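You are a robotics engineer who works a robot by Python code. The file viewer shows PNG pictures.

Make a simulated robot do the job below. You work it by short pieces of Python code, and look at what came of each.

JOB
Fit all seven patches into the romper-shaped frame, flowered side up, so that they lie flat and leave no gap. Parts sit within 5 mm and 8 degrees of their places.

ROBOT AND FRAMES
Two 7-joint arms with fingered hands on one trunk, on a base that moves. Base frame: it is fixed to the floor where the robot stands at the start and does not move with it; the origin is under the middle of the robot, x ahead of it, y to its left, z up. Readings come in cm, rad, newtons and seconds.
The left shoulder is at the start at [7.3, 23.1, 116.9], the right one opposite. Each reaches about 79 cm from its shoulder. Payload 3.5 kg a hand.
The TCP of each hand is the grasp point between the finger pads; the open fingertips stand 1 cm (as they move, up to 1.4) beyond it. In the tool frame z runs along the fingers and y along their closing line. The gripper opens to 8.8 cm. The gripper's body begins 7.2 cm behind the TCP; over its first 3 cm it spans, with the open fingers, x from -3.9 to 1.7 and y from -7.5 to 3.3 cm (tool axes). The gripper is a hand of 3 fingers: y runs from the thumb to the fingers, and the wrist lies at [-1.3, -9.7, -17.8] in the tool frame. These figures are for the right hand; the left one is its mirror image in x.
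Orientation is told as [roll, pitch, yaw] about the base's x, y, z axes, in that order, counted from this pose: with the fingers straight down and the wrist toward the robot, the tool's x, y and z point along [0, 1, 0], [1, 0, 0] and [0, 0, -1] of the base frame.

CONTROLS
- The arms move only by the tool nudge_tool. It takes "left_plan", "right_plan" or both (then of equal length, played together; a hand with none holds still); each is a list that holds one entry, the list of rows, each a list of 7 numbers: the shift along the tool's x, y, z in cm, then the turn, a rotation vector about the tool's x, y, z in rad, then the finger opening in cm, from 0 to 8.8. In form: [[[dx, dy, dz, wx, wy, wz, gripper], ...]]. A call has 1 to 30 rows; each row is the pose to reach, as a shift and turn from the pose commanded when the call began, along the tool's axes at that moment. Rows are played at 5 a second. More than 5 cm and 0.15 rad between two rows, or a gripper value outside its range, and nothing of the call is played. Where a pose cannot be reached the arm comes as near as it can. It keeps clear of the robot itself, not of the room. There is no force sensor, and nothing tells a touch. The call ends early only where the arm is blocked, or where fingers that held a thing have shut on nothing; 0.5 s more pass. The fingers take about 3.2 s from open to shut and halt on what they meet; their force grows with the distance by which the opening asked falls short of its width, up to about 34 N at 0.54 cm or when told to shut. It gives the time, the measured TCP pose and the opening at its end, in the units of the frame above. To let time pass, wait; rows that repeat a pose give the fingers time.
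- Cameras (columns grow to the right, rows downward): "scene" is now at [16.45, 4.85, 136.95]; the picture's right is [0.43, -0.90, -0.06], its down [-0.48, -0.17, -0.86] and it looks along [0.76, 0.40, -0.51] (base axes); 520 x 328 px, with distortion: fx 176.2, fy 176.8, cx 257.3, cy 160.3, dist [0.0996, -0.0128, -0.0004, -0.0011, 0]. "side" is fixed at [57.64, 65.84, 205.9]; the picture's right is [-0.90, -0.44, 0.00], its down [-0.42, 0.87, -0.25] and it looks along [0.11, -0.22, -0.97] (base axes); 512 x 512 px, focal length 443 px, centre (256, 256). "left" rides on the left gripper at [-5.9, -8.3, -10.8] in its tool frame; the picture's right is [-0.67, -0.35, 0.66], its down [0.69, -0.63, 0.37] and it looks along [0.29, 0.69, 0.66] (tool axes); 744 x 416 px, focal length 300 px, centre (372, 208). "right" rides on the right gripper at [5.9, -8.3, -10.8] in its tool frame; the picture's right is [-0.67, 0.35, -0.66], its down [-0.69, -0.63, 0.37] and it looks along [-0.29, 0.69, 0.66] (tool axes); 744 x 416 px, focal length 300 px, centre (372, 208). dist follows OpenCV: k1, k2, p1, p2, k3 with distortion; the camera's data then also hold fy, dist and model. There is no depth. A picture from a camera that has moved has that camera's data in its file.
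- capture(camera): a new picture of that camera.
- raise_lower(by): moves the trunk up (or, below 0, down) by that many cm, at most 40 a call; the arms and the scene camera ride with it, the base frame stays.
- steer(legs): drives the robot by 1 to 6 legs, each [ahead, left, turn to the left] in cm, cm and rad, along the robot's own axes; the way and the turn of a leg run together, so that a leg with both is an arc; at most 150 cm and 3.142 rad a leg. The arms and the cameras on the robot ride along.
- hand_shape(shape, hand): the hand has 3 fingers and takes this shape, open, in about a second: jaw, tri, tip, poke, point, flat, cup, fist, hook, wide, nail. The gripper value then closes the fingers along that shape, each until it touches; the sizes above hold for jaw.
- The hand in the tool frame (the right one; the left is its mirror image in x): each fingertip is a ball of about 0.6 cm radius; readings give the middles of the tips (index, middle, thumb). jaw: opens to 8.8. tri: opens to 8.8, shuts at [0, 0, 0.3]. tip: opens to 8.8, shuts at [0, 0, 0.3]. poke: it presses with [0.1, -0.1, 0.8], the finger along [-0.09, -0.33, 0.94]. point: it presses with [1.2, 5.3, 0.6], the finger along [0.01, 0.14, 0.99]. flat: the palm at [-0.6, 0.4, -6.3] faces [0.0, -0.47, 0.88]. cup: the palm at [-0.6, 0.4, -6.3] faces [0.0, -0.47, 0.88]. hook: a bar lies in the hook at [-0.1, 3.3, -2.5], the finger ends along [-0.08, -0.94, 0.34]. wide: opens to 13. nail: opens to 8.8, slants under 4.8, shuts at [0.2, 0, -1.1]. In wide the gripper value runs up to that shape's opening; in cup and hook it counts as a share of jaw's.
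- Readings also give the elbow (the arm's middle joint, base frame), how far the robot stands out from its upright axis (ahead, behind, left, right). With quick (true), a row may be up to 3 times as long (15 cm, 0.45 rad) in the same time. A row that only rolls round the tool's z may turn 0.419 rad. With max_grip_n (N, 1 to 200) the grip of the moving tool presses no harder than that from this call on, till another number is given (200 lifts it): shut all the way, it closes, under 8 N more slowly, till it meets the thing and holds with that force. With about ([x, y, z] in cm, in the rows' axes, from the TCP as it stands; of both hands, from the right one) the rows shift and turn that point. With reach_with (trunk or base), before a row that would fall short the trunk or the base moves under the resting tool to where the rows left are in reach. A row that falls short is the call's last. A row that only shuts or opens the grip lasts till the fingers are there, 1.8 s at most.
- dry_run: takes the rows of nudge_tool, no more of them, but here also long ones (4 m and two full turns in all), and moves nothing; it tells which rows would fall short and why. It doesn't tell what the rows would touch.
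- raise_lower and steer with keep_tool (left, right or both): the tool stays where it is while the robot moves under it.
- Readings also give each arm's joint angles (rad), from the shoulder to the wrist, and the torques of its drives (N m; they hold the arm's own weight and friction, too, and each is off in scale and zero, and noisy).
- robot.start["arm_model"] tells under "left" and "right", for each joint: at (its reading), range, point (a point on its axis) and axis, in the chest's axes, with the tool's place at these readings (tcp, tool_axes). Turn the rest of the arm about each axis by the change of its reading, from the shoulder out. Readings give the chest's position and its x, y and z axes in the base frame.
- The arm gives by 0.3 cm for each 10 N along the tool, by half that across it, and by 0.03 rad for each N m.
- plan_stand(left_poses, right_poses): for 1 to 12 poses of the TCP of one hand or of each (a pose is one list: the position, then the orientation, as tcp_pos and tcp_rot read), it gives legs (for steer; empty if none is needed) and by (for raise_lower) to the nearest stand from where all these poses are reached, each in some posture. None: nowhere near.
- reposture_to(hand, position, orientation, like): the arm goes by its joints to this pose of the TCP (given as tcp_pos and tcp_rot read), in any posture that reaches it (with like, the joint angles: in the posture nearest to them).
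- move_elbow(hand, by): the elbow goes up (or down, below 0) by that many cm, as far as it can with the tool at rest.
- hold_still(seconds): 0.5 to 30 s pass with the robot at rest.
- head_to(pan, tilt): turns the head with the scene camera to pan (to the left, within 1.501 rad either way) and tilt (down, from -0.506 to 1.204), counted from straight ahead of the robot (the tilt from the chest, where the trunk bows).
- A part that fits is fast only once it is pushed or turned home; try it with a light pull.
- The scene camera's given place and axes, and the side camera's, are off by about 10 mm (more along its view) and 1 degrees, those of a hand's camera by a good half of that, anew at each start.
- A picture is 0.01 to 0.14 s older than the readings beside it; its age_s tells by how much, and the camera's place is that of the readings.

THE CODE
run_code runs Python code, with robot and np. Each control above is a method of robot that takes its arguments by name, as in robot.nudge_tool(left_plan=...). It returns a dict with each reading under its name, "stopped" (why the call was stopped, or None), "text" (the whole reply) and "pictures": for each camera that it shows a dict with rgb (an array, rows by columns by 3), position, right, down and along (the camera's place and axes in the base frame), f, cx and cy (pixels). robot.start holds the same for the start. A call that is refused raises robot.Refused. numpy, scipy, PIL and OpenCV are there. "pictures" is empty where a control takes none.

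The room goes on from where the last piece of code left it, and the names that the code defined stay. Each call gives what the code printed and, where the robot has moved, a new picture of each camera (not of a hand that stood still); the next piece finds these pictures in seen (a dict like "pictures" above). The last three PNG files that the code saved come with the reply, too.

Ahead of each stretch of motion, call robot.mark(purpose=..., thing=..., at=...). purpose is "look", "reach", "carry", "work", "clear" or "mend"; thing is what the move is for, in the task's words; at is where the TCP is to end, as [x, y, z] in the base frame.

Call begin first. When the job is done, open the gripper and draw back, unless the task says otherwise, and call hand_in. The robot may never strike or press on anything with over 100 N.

Request:
begin()

```text
The code runs in /workdir/runs/start0.
clock: 0.0
left_tcp_pos: [19.69, 56.07, 111.3]
left_tcp_rot: [-0.003, 0.002, 0.001]
left_width: 8.78
left_shape: jaw
left_fingertips: [[-0.54, 4.92, 0.18], [1.01, 5.12, 0.4], [0.01, -5.07, 0.15]]
left_joint angles: [2.155, 0.855, 1.529, 2.012, 0.538, 2.463, -0.202]
left_joint torques: [7.62, -1.7, -5.33, -1.86, 0.13, 0.29, -0.03]
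left_elbow: [29.54, 36.7, 132.08]
right_tcp_pos: [34.37, -0.55, 103.78]
right_tcp_rot: [0.0, 0.003, 0.0]
right_width: 8.76
right_shape: jaw
right_fingertips: [[0.57, 4.93, 0.15], [-0.91, 4.97, 0.34], [0.05, -5.01, 0.02]]
right_joint angles: [2.185, 0.712, -1.522, 2.365, -2.351, 1.787, -1.541]
right_joint torques: [10.81, 3.99, 3.49, -1.44, -0.36, -0.17, -0.11]
right_elbow: [33.07, -27.2, 132.23]
trunk travel left (down, up): [-22.4, 23.0]
robot x, y, heading: [-0.03, -0.5, 0.0]
stands out: [40.9, 25.6, 62.7, 34.1]
chest position: [1.56, 0.18, 114.57]
chest axes: [[0.9897, -0.0002, -0.1433], [0.0, 1.0, -0.0014], [0.1433, 0.0013, 0.9897]]
head pan, tilt: [0.454, 0.407]
at 0 s; pictures: scene, right, left, side
```

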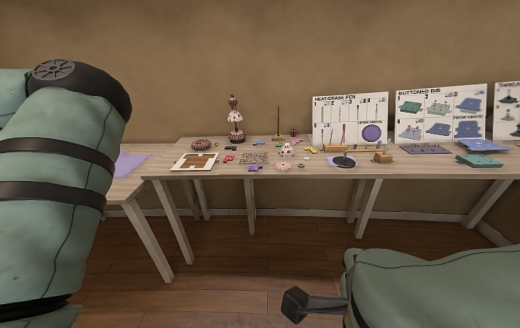

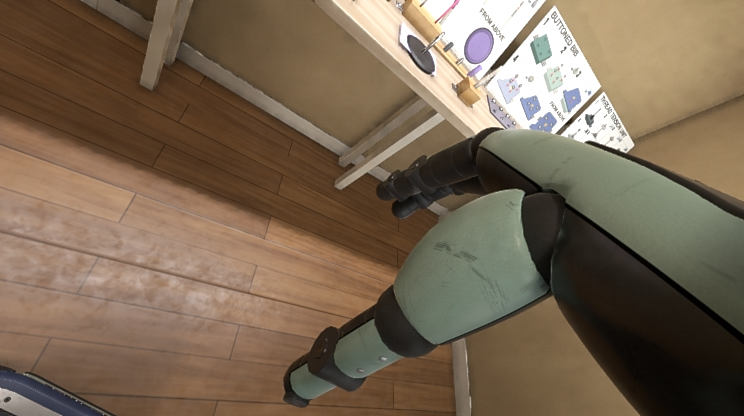

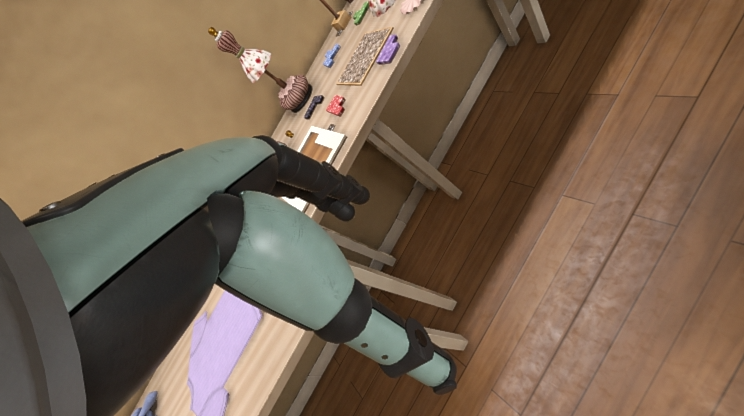

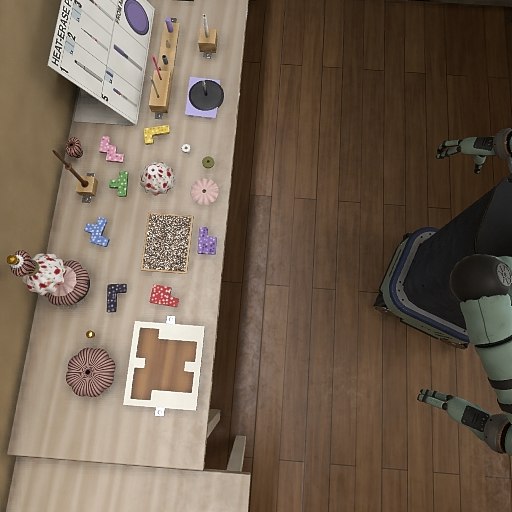

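```python
from PIL import Image
import cv2, json
S=robot.start
print({k:v for k,v in S.items() if k not in('pictures','text')})
for k,p in S['pictures'].items(): print(k,{a:b for a,b in p.items() if a!='rgb'})
def crop(p,box,s,name):
    im=Image.fromarray(p['rgb'] if isinstance(p,dict) else p).crop(box); im=im.resize((int(im.width*s),int(im.height*s)),Image.BICUBIC); im.save(name)
crop(S['pictures']['side'],(60,110,240,270),6,'a.png')
crop(S['pictures']['side'],(60,260,240,430),6,'b.png')
crop(S['pictures']['scene'],(150,80,360,200),5,'c.png')
```

```text
{'stopped': None, 'clock': 0.0, 'left_tcp_pos': [19.69, 56.07, 111.3], 'left_tcp_rot': [-0.003, 0.002, 0.001], 'left_width': 8.78, 'left_shape': 'jaw', 'left_fingertips': [[-0.54, 4.92, 0.18], [1.01, 5.12, 0.4], [0.01, -5.07, 0.15]], 'left_joint angles': [2.155, 0.855, 1.529, 2.012, 0.538, 2.463, -0.202], 'left_joint torques': [7.62, -1.7, -5.33, -1.86, 0.13, 0.29, -0.03], 'left_elbow': [29.54, 36.7, 132.08], 'right_tcp_pos': [34.37, -0.55, 103.78], 'right_tcp_rot': [0.0, 0.003, 0.0], 'right_width': 8.76, 'right_shape': 'jaw', 'right_fingertips': [[0.57, 4.93, 0.15], [-0.91, 4.97, 0.34], [0.05, -5.01, 0.02]], 'right_joint angles': [2.185, 0.712, -1.522, 2.365, -2.351, 1.787, -1.541], 'right_joint torques': [10.81, 3.99, 3.49, -1.44, -0.36, -0.17, -0.11], 'right_elbow': [33.07, -27.2, 132.23], 'trunk travel left (down, up)': [-22.4, 23.0], 'robot x, y, heading': [-0.03, -0.5, 0.0], 'stands out': [40.9, 25.6, 62.7, 34.1], 'chest position': [1.56, 0.18, 114.57], 'chest axes': [[0.9897, -0.0002, -0.1433], [0.0, 1.0, -0.0014], [0.1433, 0.0013, 0.9897]], 'head pan, tilt': [0.454, 0.407], 'arm_model': {'left': {'at': [2.15478, 0.85451, 1.52908, 2.01271, 0.53809, 2.46336, -0.20176], 'range': [[-1.15192, 2.96706], [-0.40143, 2.56563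], [-2.56563, 2.56563], [0.03491, 2.51327], [-2.86234, 2.86234], [-2.86234, 2.86234], [-3.00197, 3.00197]], 'point': [[3.69, 17.15, 0.11], [5.34, 22.97, 3.08], [11.73, 26.25, 8.55], [25.32, 36.48, 21.34], [20.01, 44.44, 20.62], [6.0, 57.0, 15.71], [9.91, 57.01, 11.84]], 'axis': [[0.0009, -0.9549, -0.2968], [-0.5534, -0.2477, 0.7953], [-0.7077, -0.3638, -0.6057], [-0.5346, -0.2849, 0.7957], [0.7203, -0.6461, 0.2526], [-0.2334, -0.8493, 0.4736], [-0.7111, -0.0014, 0.703]], 'slides': [False, False, False, False, False, False, False], 'tcp': [18.17, 55.76, -0.49], 'tool_axes': [[-0.0004, 1.0, 0.0017], [0.9895, 0.0001, 0.1448], [0.1448, 0.0017, -0.9895]]}, 'right': {'at': [2.18428, 0.71244, -1.52123, 2.36527, -2.35061, 1.78669, -1.5413], 'range': [[-1.15192, 2.96706], [-0.40143, 2.56563], [-2.56563, 2.56563], [0.03491, 2.51327], [-2.86234, 2.86234], [-2.86234, 2.86234], [-3.00197, 3.00197]], 'point': [[3.7, -17.46, 0.07], [5.32, -23.27, 3.06], [12.07, -25.33, 8.7], [28.69, -27.37, 21.82], [27.85, -18.26, 18.93], [21.55, -2.11, 10.15], [25.46, -2.1, 6.27]], 'axis': [[-0.0006, -0.9557, 0.2942], [0.5778, -0.2405, -0.7799], [0.7475, -0.2277, 0.624], [-0.5933, 0.1935, 0.7814], [-0.3242, 0.8311, -0.4519], [-0.2545, -0.0232, -0.9668], [0.7099, 0.0017, -0.7043]], 'slides': [False, False, False, False, False, False, False], 'tcp': [33.68, -0.8, -6.06], 'tool_axes': [[0.0, 1.0, 0.0024], [0.9897, -0.0003, 0.1431], [0.1431, 0.0024, -0.9897]]}}}
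scene {'position': array([ 16.45,   4.85, 136.95]), 'right': array([ 0.4336, -0.899 , -0.0616]), 'down': array([-0.484 , -0.1747, -0.8575]), 'along': array([ 0.7601,  0.4016, -0.5108]), 'f': 176.2, 'cx': 257.3, 'cy': 160.3, 'fy': 176.8, 'dist': array([ 0.0996, -0.0128, -0.0004, -0.0011,  0.    ]), 'model': 'radial', 'age_s': 0.048}
right {'position': array([ 26.06,   5.35, 114.54]), 'right': array([ 0.3512, -0.6697,  0.6544]), 'down': array([-0.63  , -0.6861, -0.3639]), 'along': array([ 0.6926, -0.2845, -0.6627]), 'f': 299.6, 'cx': 372.0, 'cy': 208.0, 'age_s': 0.029}
left {'position': array([ 11.35,  50.13, 122.18]), 'right': array([-0.3489, -0.6713, -0.6539]), 'down': array([-0.6299,  0.6846, -0.3666]), 'along': array([ 0.6938,  0.284 , -0.6618]), 'f': 299.6, 'cx': 372.0, 'cy': 208.0, 'age_s': 0.042}
side {'position': array([ 57.64,  65.84, 205.9 ]), 'right': array([-0.8994, -0.4372,  0.    ]), 'down': array([-0.4237,  0.8716, -0.2466]), 'along': array([ 0.1078, -0.2218, -0.9691]), 'f': 443.3, 'cx': 256.0, 'cy': 256.0, 'age_s': 0.042}
at 0 s; pictures: a.png, b.png, c.png
```

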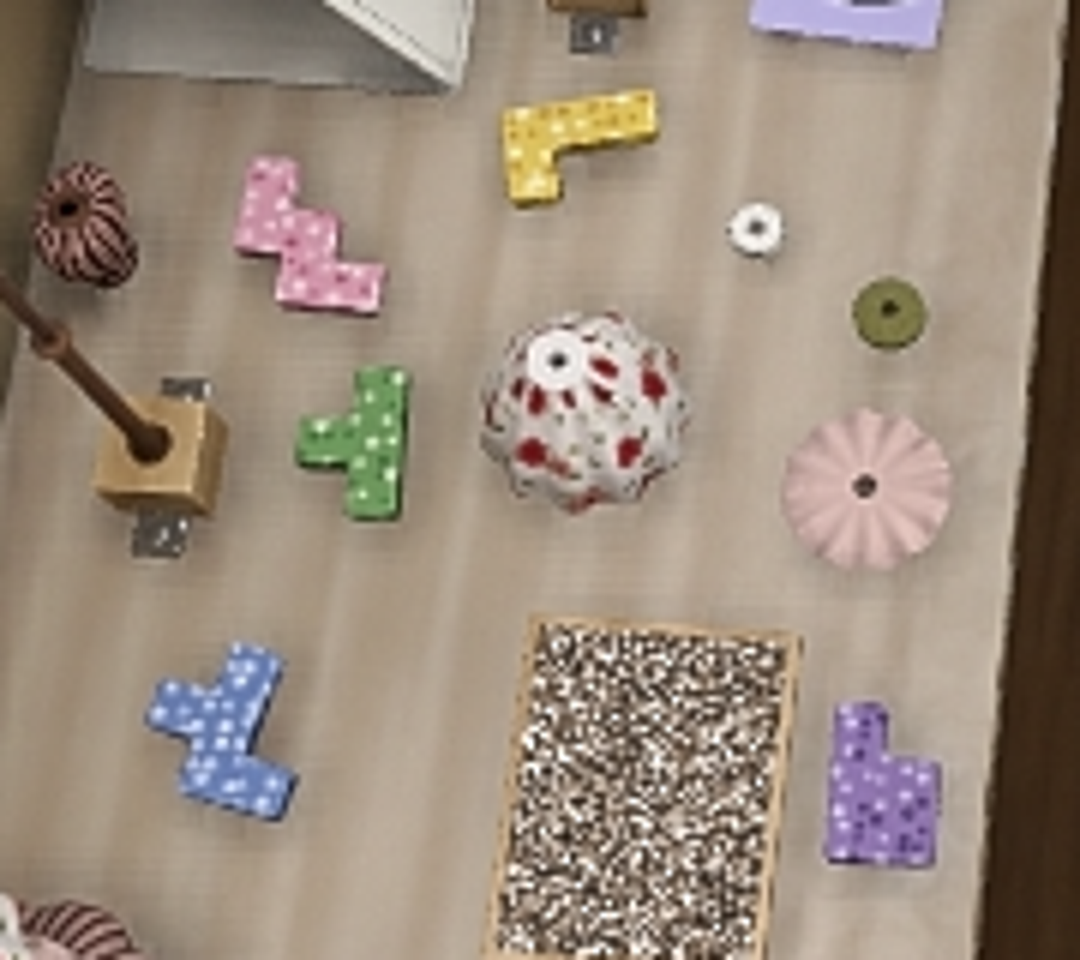

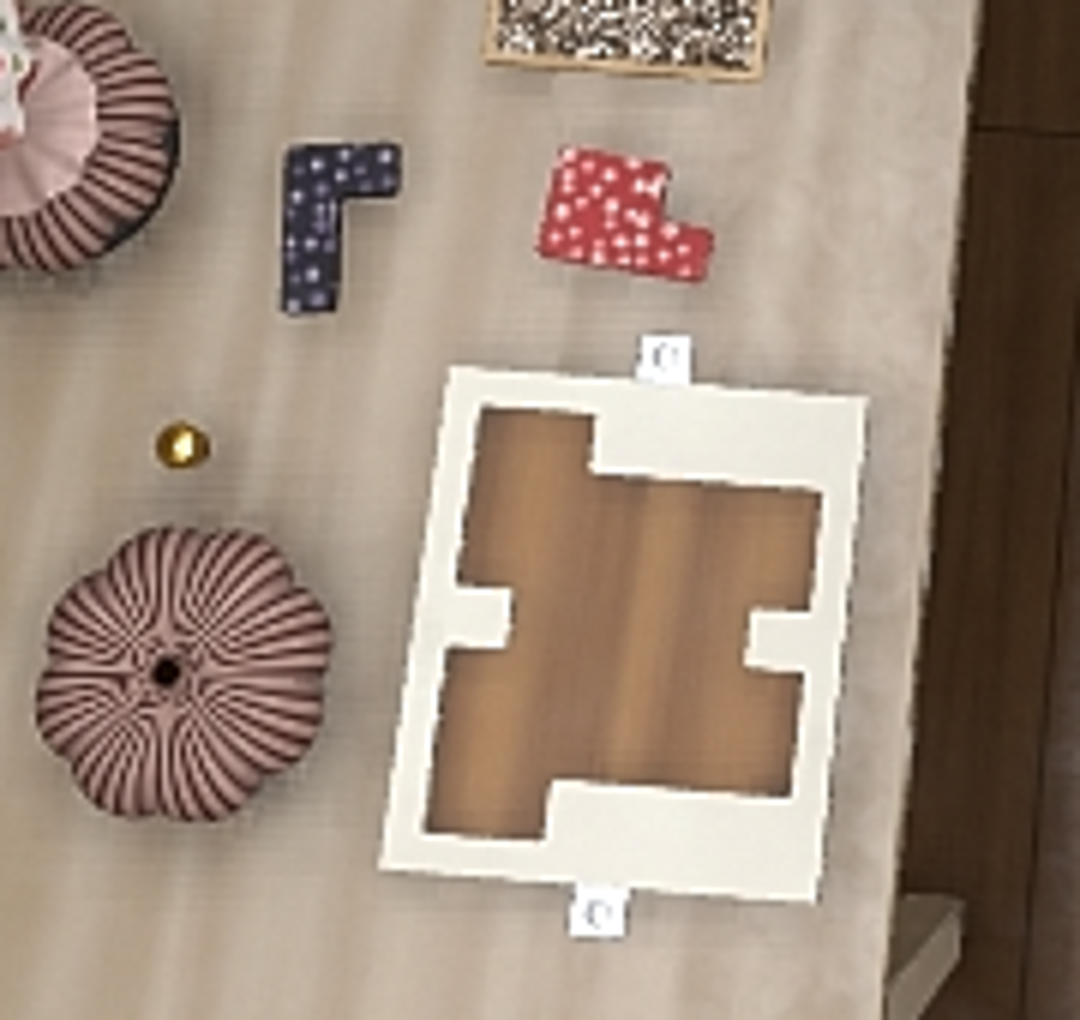

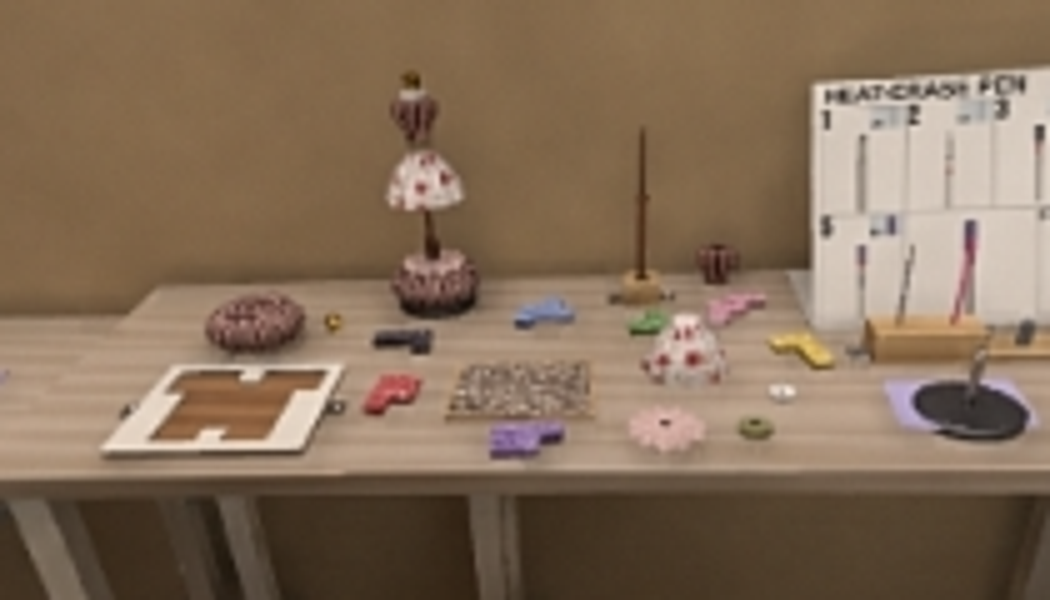

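```python
from scipy.spatial.transform import Rotation as Rot
from scipy.optimize import least_squares
np.set_printoptions(precision=3,suppress=True,linewidth=150)
def camR(p): return np.array([p['right'],p['down'],p['along']],float).T
def Kmat(p): return np.array([[p['f'],0,p['cx']],[0,p.get('fy',p['f']),p['cy']],[0,0,1.]])
# pixel convention: continuous coordinates (pixel i covers i..i+1)
def ray(p,uv):
    uv=np.array(uv,float).reshape(-1,2)
    if 'dist' in p and p['dist'] is not None:
        n=cv2.undistortPointsIter(uv.reshape(-1,1,2),Kmat(p),np.array(p['dist'],float),None,None,(3,50,1e-9)).reshape(-1,2) if hasattr(cv2,'undistortPointsIter') else cv2.undistortPoints(uv.reshape(-1,1,2),Kmat(p),np.array(p['dist'],float)).reshape(-1,2)
    else: n=(uv-[p['cx'],p['cy']])/p['f']
    d=np.c_[n,np.ones(len(n))]@camR(p).T
    return d/np.linalg.norm(d,axis=1)[:,None]
def onz(p,uv,z):
    d=ray(p,uv); o=np.array(p['position'],float); return o+d*((z-o[2])/d[:,2])[:,None]
def proj(p,X):
    X=np.array(X,float).reshape(-1,3); c=(X-np.array(p['position']))@camR(p)
    x=c[:,0]/c[:,2]; y=c[:,1]/c[:,2]
    if 'dist' in p and p['dist'] is not None:
        k1,k2,p1,p2,k3=p['dist']; r2=x*x+y*y; g=1+k1*r2+k2*r2**2+k3*r2**3
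        x,y=x*g+2*p1*x*y+p2*(r2+2*x*x), y*g+p1*(r2+2*y*y)+2*p2*x*y
    return np.c_[x*p['f']+p['cx'],y*p.get('fy',p['f'])+p['cy']]
def tri(obs):
    A=np.zeros((3,3));b=np.zeros(3)
    for p,uv in obs:
        d=ray(p,uv)[0];M=np.eye(3)-np.outer(d,d);A+=M;b+=M@np.array(p['position'])
    X=np.linalg.solve(A,b);return X,[ (proj(p,X)[0]-uv).round(1) for p,uv in obs]
P0=S['pictures'];sd=P0['side'];sc=P0['scene']
b=lambda x,y:(60+x/6,260+y/6); a=lambda x,y:(60+x/6,110+y/6); c=lambda x,y:(150+x/5,80+y/5)
for n,u,v in [('fr far right',b(450,366),c(345,364)),('near right',b(868,397),c(303,451)),('near left',b(817,903),c(103,452)),('far left',b(380,866),c(172,366)),('tray nl',b(763,80),c(447,418)),('tray nr',a(802,635),c(596,416)),('gold',b(182,445),c(333,321)),('white',a(755,229),c(782,390)),('olive',a(889,310),c(756,423))]:
    print(n,*tri([(sd,u),(sc,v)]))
```

```text
fr far right [91.302 69.43  87.278] [array([1.2, 3.2]), array([ 1.4, -0.6])]
near right [74.164 62.388 86.983] [array([1.1, 2.5]), array([ 1.4, -0.5])]
near left [66.315 82.028 87.165] [array([1.2, 2.1]), array([ 1.2, -0.4])]
far left [83.284 89.011 87.527] [array([1.7, 3.7]), array([ 1.7, -0.6])]
tray nl [85.27  51.734 86.767] [array([0.7, 2.3]), array([ 1.1, -0.5])]
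tray nr [91.381 36.44  86.83 ] [array([0.6, 2.9]), array([ 1.4, -0.7])]
gold [99.951 77.559 87.847] [array([1.2, 3.4]), array([ 1.3, -0.5])]
white [103.204  19.163  87.085] [array([0.2, 3.5]), array([ 1.7, -0.9])]
olive [95.273 20.121 87.268] [array([0.3, 3.2]), array([ 1.7, -0.8])]
at 0 s; pictures: none, as the robot has not moved
```

```python
print(onz(sd,[(248.5,0),(237.5,110),(222,280),(205,468)],86))
e=onz(sd,[(248.5,0),(205,468)],86); d=e[1]-e[0]; TH=np.arctan2(d[1],d[0])-np.pi/2; print(TH,np.degrees(TH))
def Rz(t): return np.array([[np.cos(t),-np.sin(t),0],[np.sin(t),np.cos(t),0],[0,0,1.]])
def ortho(p,z,u0,u1,v0,v1,s,th,grid=True):
    # picture: up = +u (away), left = +v
    vs=v1-(np.arange(int((v1-v0)*s))+.5)/s; us=u1-(np.arange(int((u1-u0)*s))+.5)/s
    V,U=np.meshgrid(vs,us); X=np.stack([U,V,np.full_like(U,z)],-1).reshape(-1,3)@Rz(th).T
    uv=proj(p,X).reshape(U.shape+(2,)).astype(np.float32)-.5
    dep=((X-np.array(p['position']))@np.array(p['along'])).reshape(U.shape); uv[dep<=0.1]=-100
    im=cv2.remap(p['rgb'],uv[...,0],uv[...,1],cv2.INTER_CUBIC)
    if grid:
        st=10 if s<20 else 2
        for u in np.arange(np.ceil(u0/st)*st,u1,st):
            for v in np.arange(np.ceil(v0/st)*st,v1,st): cv2.drawMarker(im,(int((v1-v)*s),int((u1-u)*s)),(0,255,255),cv2.MARKER_CROSS,7,1)
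            cv2.putText(im,str(int(u)),(2,int((u1-u)*s)),0,.45,(255,255,0),1)
        for v in np.arange(np.ceil(v0/st)*st,v1,st): cv2.putText(im,str(int(v)),(int((v1-v)*s),14),0,.45,(255,255,0),1)
    return im
Image.fromarray(ortho(sd,87,75,135,-35,65,14,TH)).save('a.png')
Image.fromarray(ortho(sd,10,-40,135,-85,85,6,TH)).save('b.png')
crop(P0['left'],(240,0,460,220),5,'c.png')
```

```text
[[110.969 -38.258  86.   ]
 [ 96.11   -0.413  86.   ]
 [ 76.415  48.622  86.   ]
 [ 58.594  92.899  86.   ]]
0.37993241160928237 21.76852368543908
at 0 s; pictures: a.png, b.png, c.png
```

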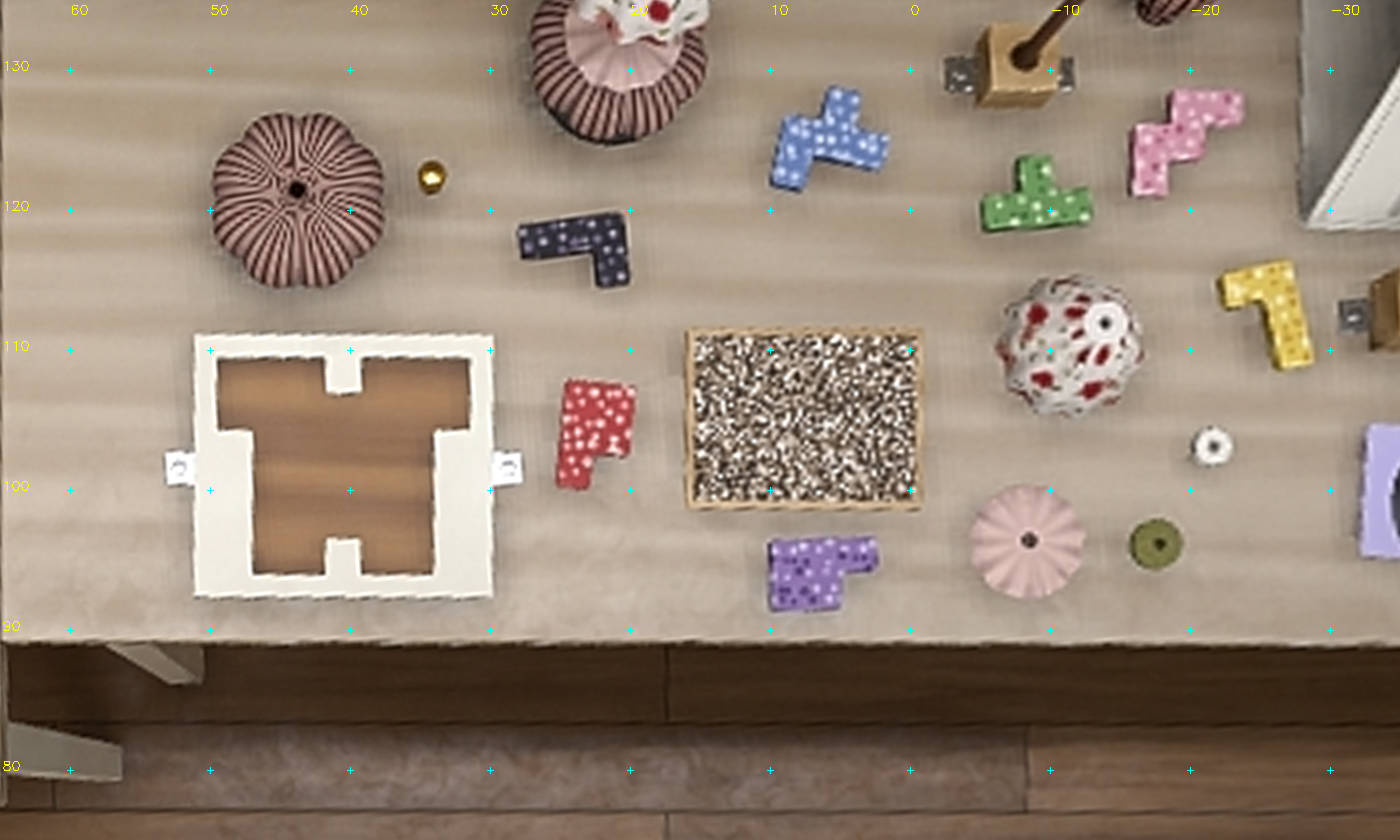

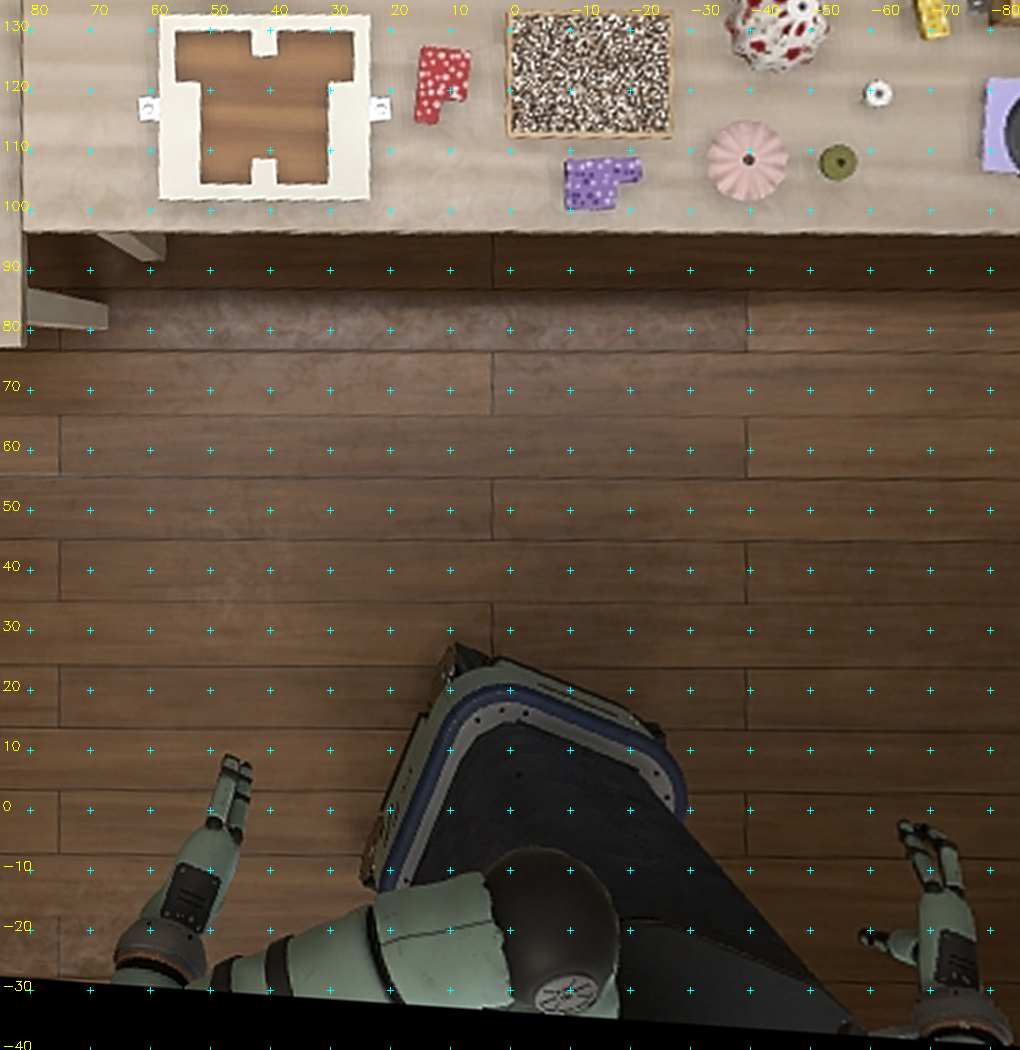

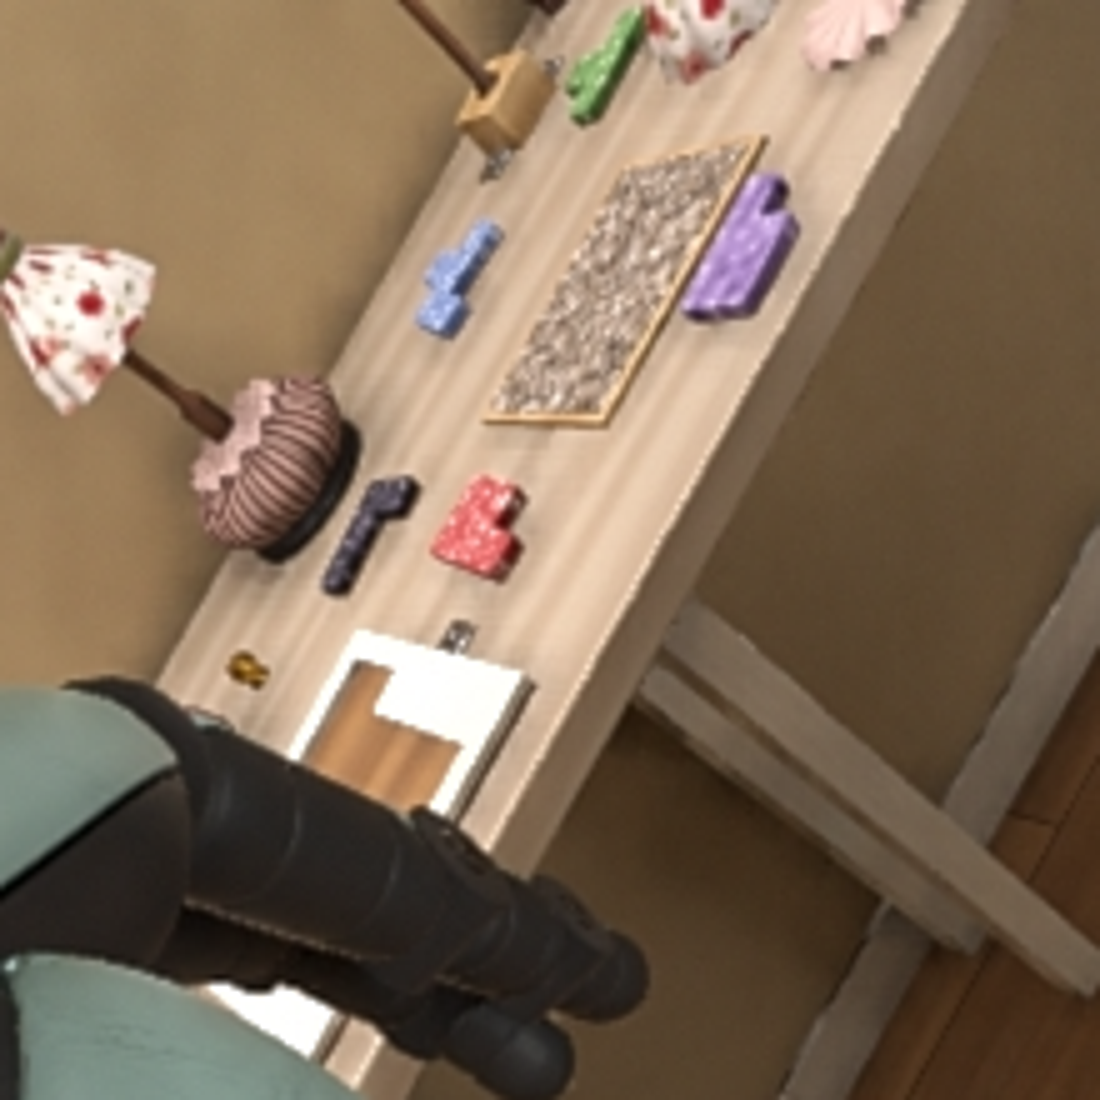

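```python
def cells(s): return [(-r,-c) for r,l in enumerate(s.split('/')) for c,ch in enumerate(l) if ch=='X']  # (u,v) cell coordinates
SH={'navy':'XXX/..X','red':'XX/XX/X.','purple':'XXX/XX.','blue':'.X./XXX/X..','green':'.X./XXX','pink':'.XX/XX./X..','yellow':'XX/.X/.X'}
SH={k:cells(v) for k,v in SH.items()}
FR=cells('XXX.XXX/XXXXXXX/.XXXXX./.XXXXX./.XXXXX./.XX.XX.')
def rotc(cs,k):
    for _ in range(k%4): cs=[(-v,u) for u,v in cs]
    return cs
sols=[]
def rec(free,left,cur):
    if not left: sols.append(dict(cur));return
    t=max(free)
    for n in left:
        for k in range(4):
            cs=rotc(SH[n],k);m=max(cs);o=(t[0]-m[0],t[1]-m[1]);pl={(u+o[0],v+o[1]) for u,v in cs}
            if pl<=free: rec(free-pl,[x for x in left if x!=n],cur+[(n,(k,o,pl))])
rec(set(FR),list(SH),[])
L={'navy':'N','red':'R','purple':'U','blue':'B','green':'G','pink':'P','yellow':'Y'}
print(len(sols))
for i,s in enumerate(sols):
    print(i,{n:[0,90,180,-90][s[n][0]] for n in SH})
    for r in range(6): print('   ',''.join(next((L[n] for n in s if (-r,-c_) in s[n][2]),'.') for c_ in range(7)))
```

```text
1
0 {'navy': 0, 'red': 180, 'purple': 0, 'blue': 180, 'green': -90, 'pink': 180, 'yellow': 90}
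    UUU.NNN
    UUYYYBN
    .GYBBB.
    .GGPBR.
    .GPPRR.
    .PP.RR.
at 0 s; pictures: none, as the robot has not moved
```

```python
SOL=sols[0]
AM=S['arm_model']
R0=np.array([[0,1,0],[1,0,0],[0,0,-1.]]).T
def rpy2R(r): return Rot.from_euler('xyz',r).as_matrix()@R0
def T2B(p): return Rz(TH)@np.array(p,float)
def B2T(p): return np.array(p,float)@Rz(TH)
def fk(h,q):
    m=AM[h];R=np.eye(3);t=np.zeros(3);pts=[];axs=[]
    for i in range(7):
        p=np.array(m['point'][i]);ax=np.array(m['axis'][i]);ax=ax/np.linalg.norm(ax)
        pts.append(R@p+t);axs.append(R@ax)
        Ri=cv2.Rodrigues(ax*(q[i]-m['at'][i]))[0]
        t=t+R@(p-Ri@p);R=R@Ri
    return R@np.array(m['tcp'])+t,R@np.array(m['tool_axes']).T,np.array(pts),np.array(axs)
def pose(u,v,z,yawdeg): return [float(x) for x in T2B([u,v,z])]+[0.,0.,float((np.radians(yawdeg)+TH+np.pi)%(2*np.pi)-np.pi)]
G={'purple':((94,7,87,0),(107,46.5,87,0)),'navy':((118,24,87,5),(108,35,87,0)),'yellow':((113,-26.5,87,12),(105.5,40.5,87,90)),'blue':((126,5,87,-15),(101.5,38,87,180)),'pink':((126,-20,87,0),(96.5,43,87,180)),'green':((122.5,-9,87,93),(100.5,43,87,0)),'red':((105,21,87,-5),(96.5,38,87,180))}
for n,(p,q) in G.items():
    r=robot.plan_stand(right_poses=[pose(*p),pose(*q)]); print(n,r['text'])
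r=robot.plan_stand(right_poses=[pose(*x) for n in G if n!='navy' for x in G[n]]);print(r)
for u in (135,140,145,150,160):
    r=robot.plan_stand(right_poses=[pose(u,0,95,0)]);print(u,r['text'])
crop(sd,(360,110,512,480),3,'a.png')
```

```text
purple legs: [[37.5, 67.5, 0.0]]
by: 0.0
navy legs: [[52.5, 52.5, 0.0]]
by: 0.0
yellow legs: [[52.5, 52.5, 0.0]]
by: -10.0
blue legs: [[52.5, 60.0, 0.0]]
by: -10.0
pink legs: [[60.0, 60.0, 0.0], [0.0, 0.0, 0.262]]
by: 0.0
green legs: [[52.5, 45.0, 0.0], [0.0, 0.0, 0.524]]
by: -10.0
red legs: [[52.5, 60.0, 0.0]]
by: 0.0
{'stopped': None, 'text': 'legs: None\nby: None', 'legs': None, 'by': None, 'pictures': {}}
135 legs: [[67.5, 37.5, 0.0], [0.0, 0.0, 0.262]]
by: 0.0
140 legs: [[67.5, 45.0, 0.0], [0.0, 0.0, 0.262]]
by: 0.0
145 legs: [[67.5, 45.0, 0.0], [0.0, 0.0, 0.524]]
by: 0.0
150 legs: [[67.5, 37.5, 0.0], [0.0, 0.0, 1.047]]
by: 0.0
160 legs: [[67.5, 37.5, 0.0], [0.0, 0.0, 1.047]]
by: 0.0
at 0 s; pictures: scene, side, a.png
```

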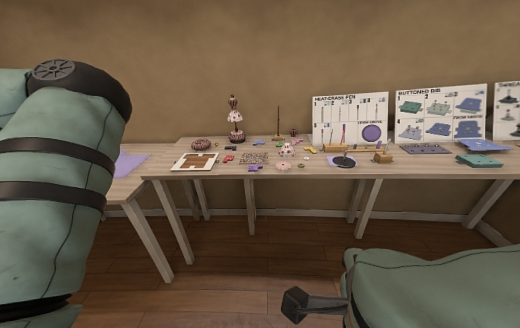

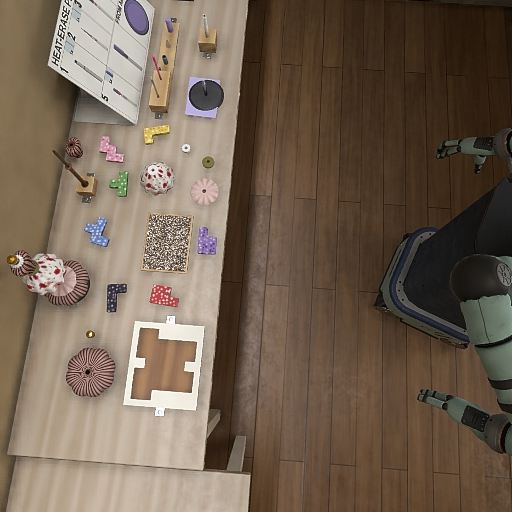

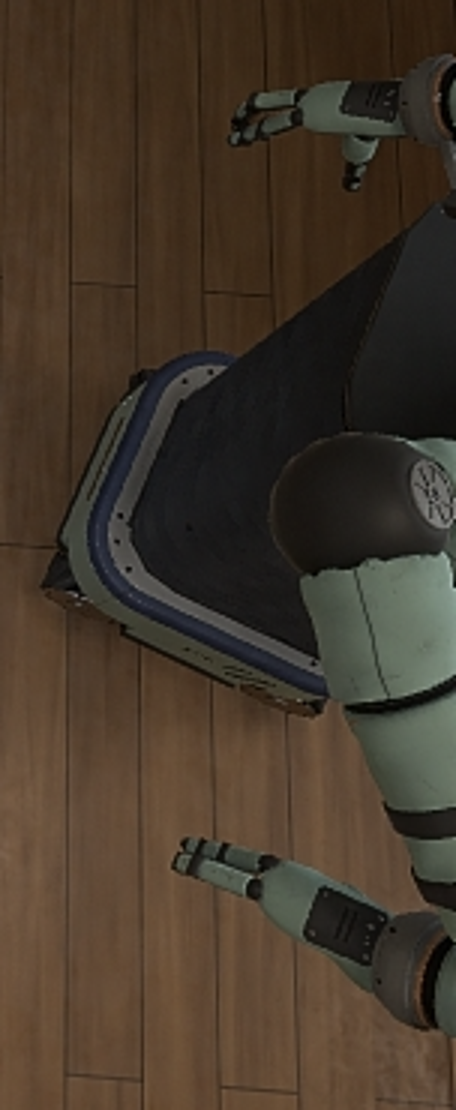

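```python
CH0=np.array(S['chest position'])-[S['robot x, y, heading'][0],S['robot x, y, heading'][1],0]; CA0=np.array(S['chest axes']).T
def chestT(u,v,hd,dz=0): return np.array([u,v,dz])+Rz(hd)@CH0, Rz(hd)@CA0
def ik(h,ch,p,R,q0,it=60,mid=0.15):
    pc=ch[1].T@(np.array(p)-ch[0]);Rc=ch[1].T@R;rg=np.array(AM[h]['range']);q=np.array(q0,float);c_=rg.mean(1);w=(rg[:,1]-rg[:,0])/2
    for k in range(it):
        t,Rt,pts,axs=fk(h,q)
        e=np.r_[(pc-t)/25,cv2.Rodrigues(Rc@Rt.T)[0].ravel()]
        J=np.r_[np.cross(axs,t-pts).T/25,axs.T]
        Ji=J.T@np.linalg.inv(J@J.T+1e-3*np.eye(6))
        g=-((q-c_)/w)**7*mid*(k<it-6)
        dq=Ji@e+(np.eye(7)-Ji@J)@g
        dq*=min(1,0.3/max(abs(dq).max(),1e-9));q=np.clip(q+dq,rg[:,0]+.02,rg[:,1]-.02)
        if np.linalg.norm(e)<1e-3 and abs(dq).max()<3e-3:break
    return q,np.linalg.norm(e)
def RY(y): return Rz(np.radians(y))@R0
def follow(h,ch,wps,q):
    out=[]
    for A,B in zip(wps[:-1],wps[1:]):
        A=np.array(A,float);B=np.array(B,float);n=int(max(np.linalg.norm((B-A)[:3])/6,abs(B[3]-A[3])/15))+1;em=0
        for t in np.arange(1,n+1)/n:
            x=A+(B-A)*t;q,e=ik(h,ch,x[:3],RY(x[3]),q,25);em=max(em,e)
        out.append((q.copy(),em,e))
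    return out
import time;t=time.time()
for st in [(72,22,0,0),(73,26,0,0),(73,26,0.25,0),(73,22,0.25,0)]:
    ch=chestT(*st);print(st)
    p0=np.array([st[0],st[1],0])+Rz(st[2])@[34.4,0,103.8]
    for n,(p,q_) in G.items():
        o=follow('right',ch,[(*p0,np.degrees(st[2])),p,q_],S['right_joint angles'])
        print('  ',n,*[f'{x[0].round(1)} {x[1]:.2f} {x[2]:.2f}' for x in o])
print(time.time()-t)
```

```text
(72, 22, 0, 0)
   purple [ 2.8 -0.4 -2.4  2.5 -2.8  1.4  0.6] 0.92 0.92 [ 2.2 -0.3 -1.8  1.3 -2.1  1.4 -1.4] 0.44 0.00
   navy [ 2.   0.5 -2.   1.9 -2.6  1.2 -1.3] 0.00 0.00 [ 2.2  0.  -1.9  1.8 -2.3  1.3 -1.1] 0.00 0.00
   yellow [ 1.   1.9 -1.5  1.9 -1.3  0.3 -3. ] 0.42 0.42 [ 2.2  0.1 -2.1  1.7 -1.9  0.1 -2.3] 0.11 0.00
   blue [ 1.9  0.9 -2.   1.9 -2.6  1.2 -1.5] 0.00 0.00 [ 2.3 -0.2 -2.3  1.1 -2.5 -1.4 -2. ] 0.00 0.00
   pink [ 1.5  1.5 -1.8  1.7 -2.1  0.5 -2.4] 0.00 0.00 [ 1.8 -0.4 -2.5  0.3 -2.2  2.8 -2.2] 2.43 2.12
   green [ 1.2  0.9 -1.1  0.8 -1.6  1.7 -3. ] 2.41 2.41 [ 2.3 -0.3 -1.8  1.6 -2.2  1.4 -1.2] 1.73 0.00
   red [ 2.2  0.3 -2.1  2.3 -2.6  1.4 -0.8] 0.00 0.00 [ 2.4 -0.2 -2.2  1.3 -2.5 -1.2 -2.1] 0.14 0.00
(73, 26, 0, 0)
   purple [ 2.9 -0.4 -2.5  2.5 -2.8  1.8  1.3] 2.10 2.10 [ 2.3 -0.2 -1.9  1.5 -2.1  1.3 -1.2] 2.69 0.00
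   navy [ 2.   0.6 -2.1  2.  -2.7  1.2 -1.3] 0.00 0.00 [ 2.2  0.1 -2.   2.  -2.4  1.3 -1. ] 0.00 0.00
   yellow [ 1.1  1.9 -1.6  1.7 -0.8  0.4 -3. ] 1.07 1.07 [ 2.1  0.3 -2.   1.9 -2.2  0.3 -2.3] 0.75 0.00
   blue [ 1.8  1.  -2.   2.  -2.6  1.1 -1.5] 0.00 0.00 [ 2.3 -0.1 -2.3  1.4 -2.5 -1.2 -2.1] 0.00 0.00
   pink [ 1.4  1.6 -1.8  1.6 -1.9  0.4 -2.7] 0.00 0.00 [ 1.6 -0.4 -1.5  0.2 -1.5  2.  -3. ] 3.10 3.10
   green [ 1.2  0.9 -1.1  0.5 -1.6  1.9 -3. ] 2.67 2.67 [ 2.3 -0.2 -1.8  1.8 -2.2  1.4 -1. ] 1.88 0.00
   red [ 2.2  0.3 -2.2  2.4 -2.7  1.4 -0.7] 0.00 0.00 [ 2.4 -0.1 -2.2  1.5 -2.5 -1.1 -2.2] 0.31 0.00
(73, 26, 0.25, 0)
   purple [ 1.8 -0.4 -2.5  2.5 -2.8  2.3  0.4] 1.93 0.76 [ 2.3 -0.  -2.   1.7 -2.1  1.3 -1. ] 0.93 0.00
   navy [ 2.   0.8 -2.2  2.3 -2.8  1.4 -1.2] 0.00 0.00 [ 2.2  0.3 -2.1  2.2 -2.4  1.4 -0.8] 0.00 0.00
   yellow [ 0.4  2.2 -1.5  1.8 -2.1 -0.5 -2.1] 0.83 0.00 [ 1.8  0.6 -1.8  2.1 -2.4  0.6 -2.4] 0.22 0.00
   blue [ 1.6  1.5 -1.9  2.2 -2.8  1.3 -1.6] 0.00 0.00 [ 2.3  0.1 -2.4  1.7 -2.5 -1.  -2.2] 0.01 0.00
   pink [ 1.   1.9 -1.5  1.8 -1.8  0.3 -2.6] 0.36 0.00 [ 1.6  0.  -1.4  1.2 -1.6  1.6 -3. ] 2.17 2.17
   green [ 0.7  1.3 -0.7  1.  -1.5  1.7 -3. ] 2.41 2.41 [ 2.3 -0.  -1.9  1.9 -2.2  1.5 -0.8] 1.83 0.00
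   red [ 2.2  0.3 -2.3  2.5 -2.7  1.5 -0.4] 0.21 0.21 [ 1.2  0.3 -1.1  1.8 -2.   1.9  1.3] 3.18 0.00
(73, 22, 0.25, 0)
   purple [ 2.6 -0.4 -2.2  2.5 -2.8  1.7  0.6] 1.30 1.04 [ 2.2 -0.1 -2.   1.5 -2.1  1.4 -1.2] 0.72 0.00
   navy [ 2.   0.7 -2.1  2.2 -2.7  1.4 -1.2] 0.00 0.00 [ 2.2  0.2 -2.   2.  -2.3  1.4 -0.9] 0.00 0.00
   yellow [ 0.7  2.2 -1.6  2.  -2.1 -0.3 -2.3] 0.83 0.00 [ 1.8  0.5 -1.8  2.  -2.4  0.6 -2.3] 0.24 0.00
   blue [ 1.7  1.3 -2.   2.2 -2.8  1.3 -1.5] 0.00 0.00 [ 2.3  0.  -2.4  1.5 -2.5 -1.1 -2.1] 0.03 0.00
   pink [ 1.   1.9 -1.5  1.9 -2.2  0.4 -2.2] 0.31 0.00 [ 1.6 -0.2 -1.4  0.8 -1.6  1.7 -3. ] 2.40 2.40
   green [ 0.7  1.4 -0.6  1.2 -1.5  1.6 -3. ] 2.18 2.18 [ 2.3 -0.1 -1.9  1.8 -2.2  1.5 -1. ] 1.64 0.00
   red [ 2.2  0.3 -2.2  2.5 -2.6  1.5 -0.5] 0.02 0.00 [ 2.4 -0.  -2.3  1.6 -2.5 -1.  -2.2] 0.49 0.00
1.3651225566864014
at 0 s; pictures: none, as the robot has not moved
```

```python
def rotv(ax,th):
    th=np.asarray(th,float);K=np.array([[0,-ax[2],ax[1]],[ax[2],0,-ax[0]],[-ax[1],ax[0],0]])
    return np.eye(3)+np.sin(th)[...,None,None]*K+(1-np.cos(th))[...,None,None]*(K@K)
def pk1(ax,u,v):
    return np.arctan2(np.cross(u,v)@ax,(u*v).sum(-1)-(u@ax)*(v@ax))
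def pk2(a1,a2,u,v,s):
    d=a1@a2;al=(d*(u@a2)-v@a1)/(d*d-1);be=(d*(v@a1)-u@a2)/(d*d-1);n=np.cross(a1,a2)
    g2=((u*u).sum(-1)-al**2-be**2-2*al*be*d)/(n@n)
    z=al[...,None]*a1+be[...,None]*a2+s*np.sqrt(g2)[...,None]*n
    return pk1(a1,z,v),pk1(a2,u,z)
mv=lambda R,v:np.einsum('...ij,...j->...i',R,v)
def ikall(h,ch,p,R,N=60):
  with np.errstate(all='ignore'):
    m=AM[h];P=np.array(m['point']);A=np.array(m['axis']);A/=np.linalg.norm(A,axis=1)[:,None];at=np.array(m['at']);rg=np.array(m['range'])
    pc=ch[1].T@(np.array(p)-ch[0]);Rd=ch[1].T@R@np.array(m['tool_axes'])
    W=pc+Rd@(P[5]-np.array(m['tcp']))
    t1=np.linspace(rg[0,0],rg[0,1],N)-at[0];R1=rotv(A[0],t1)
    w=mv(R1.transpose(0,2,1),W-P[0])+P[0]-P[1]
    g=np.linspace(0.3,rg[3,1]+.3,60)-at[3];dg=np.linalg.norm(mv(rotv(A[3],g),P[5]-P[3])+P[3]-P[1],axis=1)
    t4=np.interp(-np.linalg.norm(w,axis=1),-dg,g,np.nan,np.nan);R4=rotv(A[3],t4)
    u=mv(R4,P[5]-P[3])+P[3]-P[1];out=[];el=[]
    for s in(1,-1):
        t2,t3=pk2(A[1],A[2],u,w,s);R23=rotv(A[1],t2)@rotv(A[2],t3);Ra=R1@R23@R4
        E=mv(R1,mv(R23,P[3]-P[1])+P[1]-P[0])+P[0]
        Rw=Ra.transpose(0,2,1)@Rd
        for s2 in(1,-1):
            t5,t6=pk2(A[4],A[5],np.tile(A[6],(N,1)),mv(Rw,A[6]),s2)
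            R7=(rotv(A[4],t5)@rotv(A[5],t6)).transpose(0,2,1)@Rw
            t7=pk1(A[6],np.tile(A[5],(N,1)),mv(R7,A[5]))
            q=np.c_[t1,t2,t3,t4,t5,t6,t7]+at;q=(q+np.pi)%(2*np.pi)-np.pi
            out.append(q);el.append(E@ch[1].T+ch[0])
    q=np.concatenate(out);el=np.concatenate(el);mg=np.minimum(q-rg[:,0],rg[:,1]-q).min(1)
    ok=(mg>0.04)&(el[:,2]>100)
    return q[ok],el[ok],mg[ok]
def yawmap(h,ch,p):
    rows={}
    ys=np.arange(-180,181,15)
    for key in('+a','+b','-a','-b'): rows[key]=''
    for y in ys:
        q,el,mg=ikall(h,ch,p,RY(y)); psi=q[:,4]+q[:,6]+q[:,5]/2
        sg=1 if h=='right' else -1
        ref=-3.0-np.radians(y)*.7 if h=='right' else 3.0-np.radians(y)*.7
        for key in rows:
            k=((q[:,5]>0)==(key[0]=='+'))&((abs(psi-ref)<np.pi)==(key[1]=='a'))
            rows[key]+=(str(min(9,int(mg[k].max()*10))) if k.any() else '.')+('|' if y in(-105,-15,75,165) else '')
    return rows
for st in [(70,22,0,0),(68,22,0,8)]:
  ch=chestT(*st);print(st)
  for h in('right','left'):
    for n,p in [(n,G[n][0][:3]) for n in G]+[('frN',(96.5,41,87)),('frF',(107,41,87))]:
        r=yawmap(h,ch,p)
        if any(ch_.isdigit() for v in r.values() for ch_ in v): print(f'{h[0]} {n:7s}',*[k+' '+v for k,v in r.items()])
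```

```text
(70, 22, 0, 0)
r purple  +a 222221|10....|......|......|. +b ......|......|......|..0112|2 -a 222221|10....|......|......|. -b ......|......|......|..0112|2
r navy    +a 543344|555655|43245.|......|. +b ......|..0121|....14|799876|5 -a 10.012|432...|.....1|111111|1 -b 120...|.01125|666678|987643|1
r yellow  +a 677654|332224|4.....|....11|2 +b ......|.23344|558999|999877|6 -a 254433|223344|555444|333421|. -b ......|145555|678763|210..0|2
r blue    +a ..4666|655443|346...|......|. +b ......|.021..|..0269|99863.|. -a ..1233|20....|..0111|23333.|. -b ..2...|012477|777899|76531.|.
r pink    +a ..3656|554445|5.....|......|. +b ...002|311233|457997|4.....|. -a ..2543|322233|455665|4.....|. -b ....01|258888|999975|4.....|.
r green   +a 566766|544322|35....|...1..|. +b ......|022001|122699|999876|5 -a .12342|10..01|122334|433223|2 -b 20....|013655|667887|65310.|.
r red     +a 987766|665433|20..12|3.....|. +b ......|....01|20..01|345678|9 -a 211112|355421|110...|.11110|0 -b 000...|..11..|211122|345653|2
r frN     +a 210...|....01|223322|50....|. +b ......|.....0|12...1|345543|2 -a 210...|....01|....01|243322|1 -b 10....|.....0|123455|665543|2
r frF     +a ......|...112|334446|......|. +b ......|...011|1...12|465432|. -a ......|...0..|...012|322221|. -b ......|....12|345566|665432|.
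l purple  +a ...454|31..02|00....|.00123|3 +b 345655|311222|211000|000...|. -a ....65|444431|0...00|000112|3 -b 345662|110...|01100.|....01|2
l navy    +a ....17|740...|.120..|.25555|6 +b 678999|7.4422|345566|5553..|. -a .....3|976655|652110|1310.0|1 -b 124568|91....|...023|4....1|1
l blue    +a ......|.43..1|0.....|......|. +b ......|.31244|31....|......|. -a ......|.44544|31....|......|. -b ......|.31...|......|......|.
l red     +a ....25|3100.0|21...1|456667|8 +b 898765|431..1|344555|551...|. -a .....5|432222|2.0104|321111|2 -b 235665|0..001|1.2454|...001|1
l frN     +a ......|1.....|......|012223|3 +b 322210|......|......|011...|. -a ......|1.....|......|012223|3 -b 322210|......|......|......|.
l frF     +a ......|321...|..00..|.45667|7 +b 776654|3.100.|..0123|3441..|. -a ......|32110.|......|344322|1 -b 123454|3.....|..0123|......|.
(68, 22, 0, 8)
r purple  +a 444443|22110.|.....0|1.....|. +b ......|...0..|.....0|122344|4 -a 444443|22110.|......|......|. -b ......|......|.....0|122344|4
r navy    +a ......|344544|32135.|......|. +b ......|222443|1...25|98762.|. -a ......|31....|.....1|11111.|. -b ......|..1356|888899|98652.|.
r yellow  +a 787665|431002|5.....|..4235|4 +b ....11|323334|479999|865456|7 -a 454433|223334|456544|444442|1 -b 1....0|367777|899985|343333|4
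r blue    +a .....6|554433|236...|......|. +b .....2|345410|..1489|86....|. -a .....1|1.0...|..0123|34....|. -b .....1|135799|999999|86....|.
r pink    +a ....46|554444|6.....|......|. +b ....01|201333|45985.|......|. -a ....45|553333|45775.|......|. -b ....25|589999|99985.|......|.
r green   +a ..5665|543321|14....|......|. +b ....01|343201|123799|974...|. -a ..4333|100001|123344|554...|. -b ....0.|036887|889998|674...|.
r red     +a 876665|555443|1...03|3.....|. +b ......|...023|32..02|567898|8 -a 433334|565300|00....|.21110|. -b ......|.....2|433345|568865|4
r frN     +a 1.....|.....0|111101|4.....|. +b ......|.....1|122..0|245432|1 -a 1.....|......|......|032211|. -b ......|.....0|123455|555432|1
r frF     +a ......|....01|223335|......|. +b ......|....01|221..1|45431.|. -a ......|......|.....1|2211..|. -b ......|....01|234555|55431.|.
l purple  +a ...253|20.023|2110..|....12|3 +b 334554|2..011|110...|......|. -a ....56|665443|2.....|....12|3 -b 334566|5.....|.010..|......|0
l navy    +a ..1125|952...|135321|101...|. +b ..5789|955311|234555|432...|. -a ......|899887|875310|.22...|. -b ..5678|980...|.....2|332...|.
l blue    +a ......|...0..|......|......|. +b ......|....21|......|......|. -a ......|...221|......|......|. -b ......|......|......|......|.
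l red     +a ....16|210..2|3320..|245556|7 +b 778987|430...|234444|4431..|. -a .....7|654444|42....|443333|4 -b 456887|6....0|0.0345|......|0
l frN     +a ......|010...|...0..|234445|5 +b 554433|211...|...012|232...|. -a ......|111...|......|234445|5 -b 554433|21....|...012|......|.
l frF     +a .....0|54410.|022310|.37789|9 +b 998876|5532..|..0134|5653..|. -a ......|544322|222...|165443|3 -b 344576|65....|..0135|5.....|.
at 0 s; pictures: none, as the robot has not moved
```

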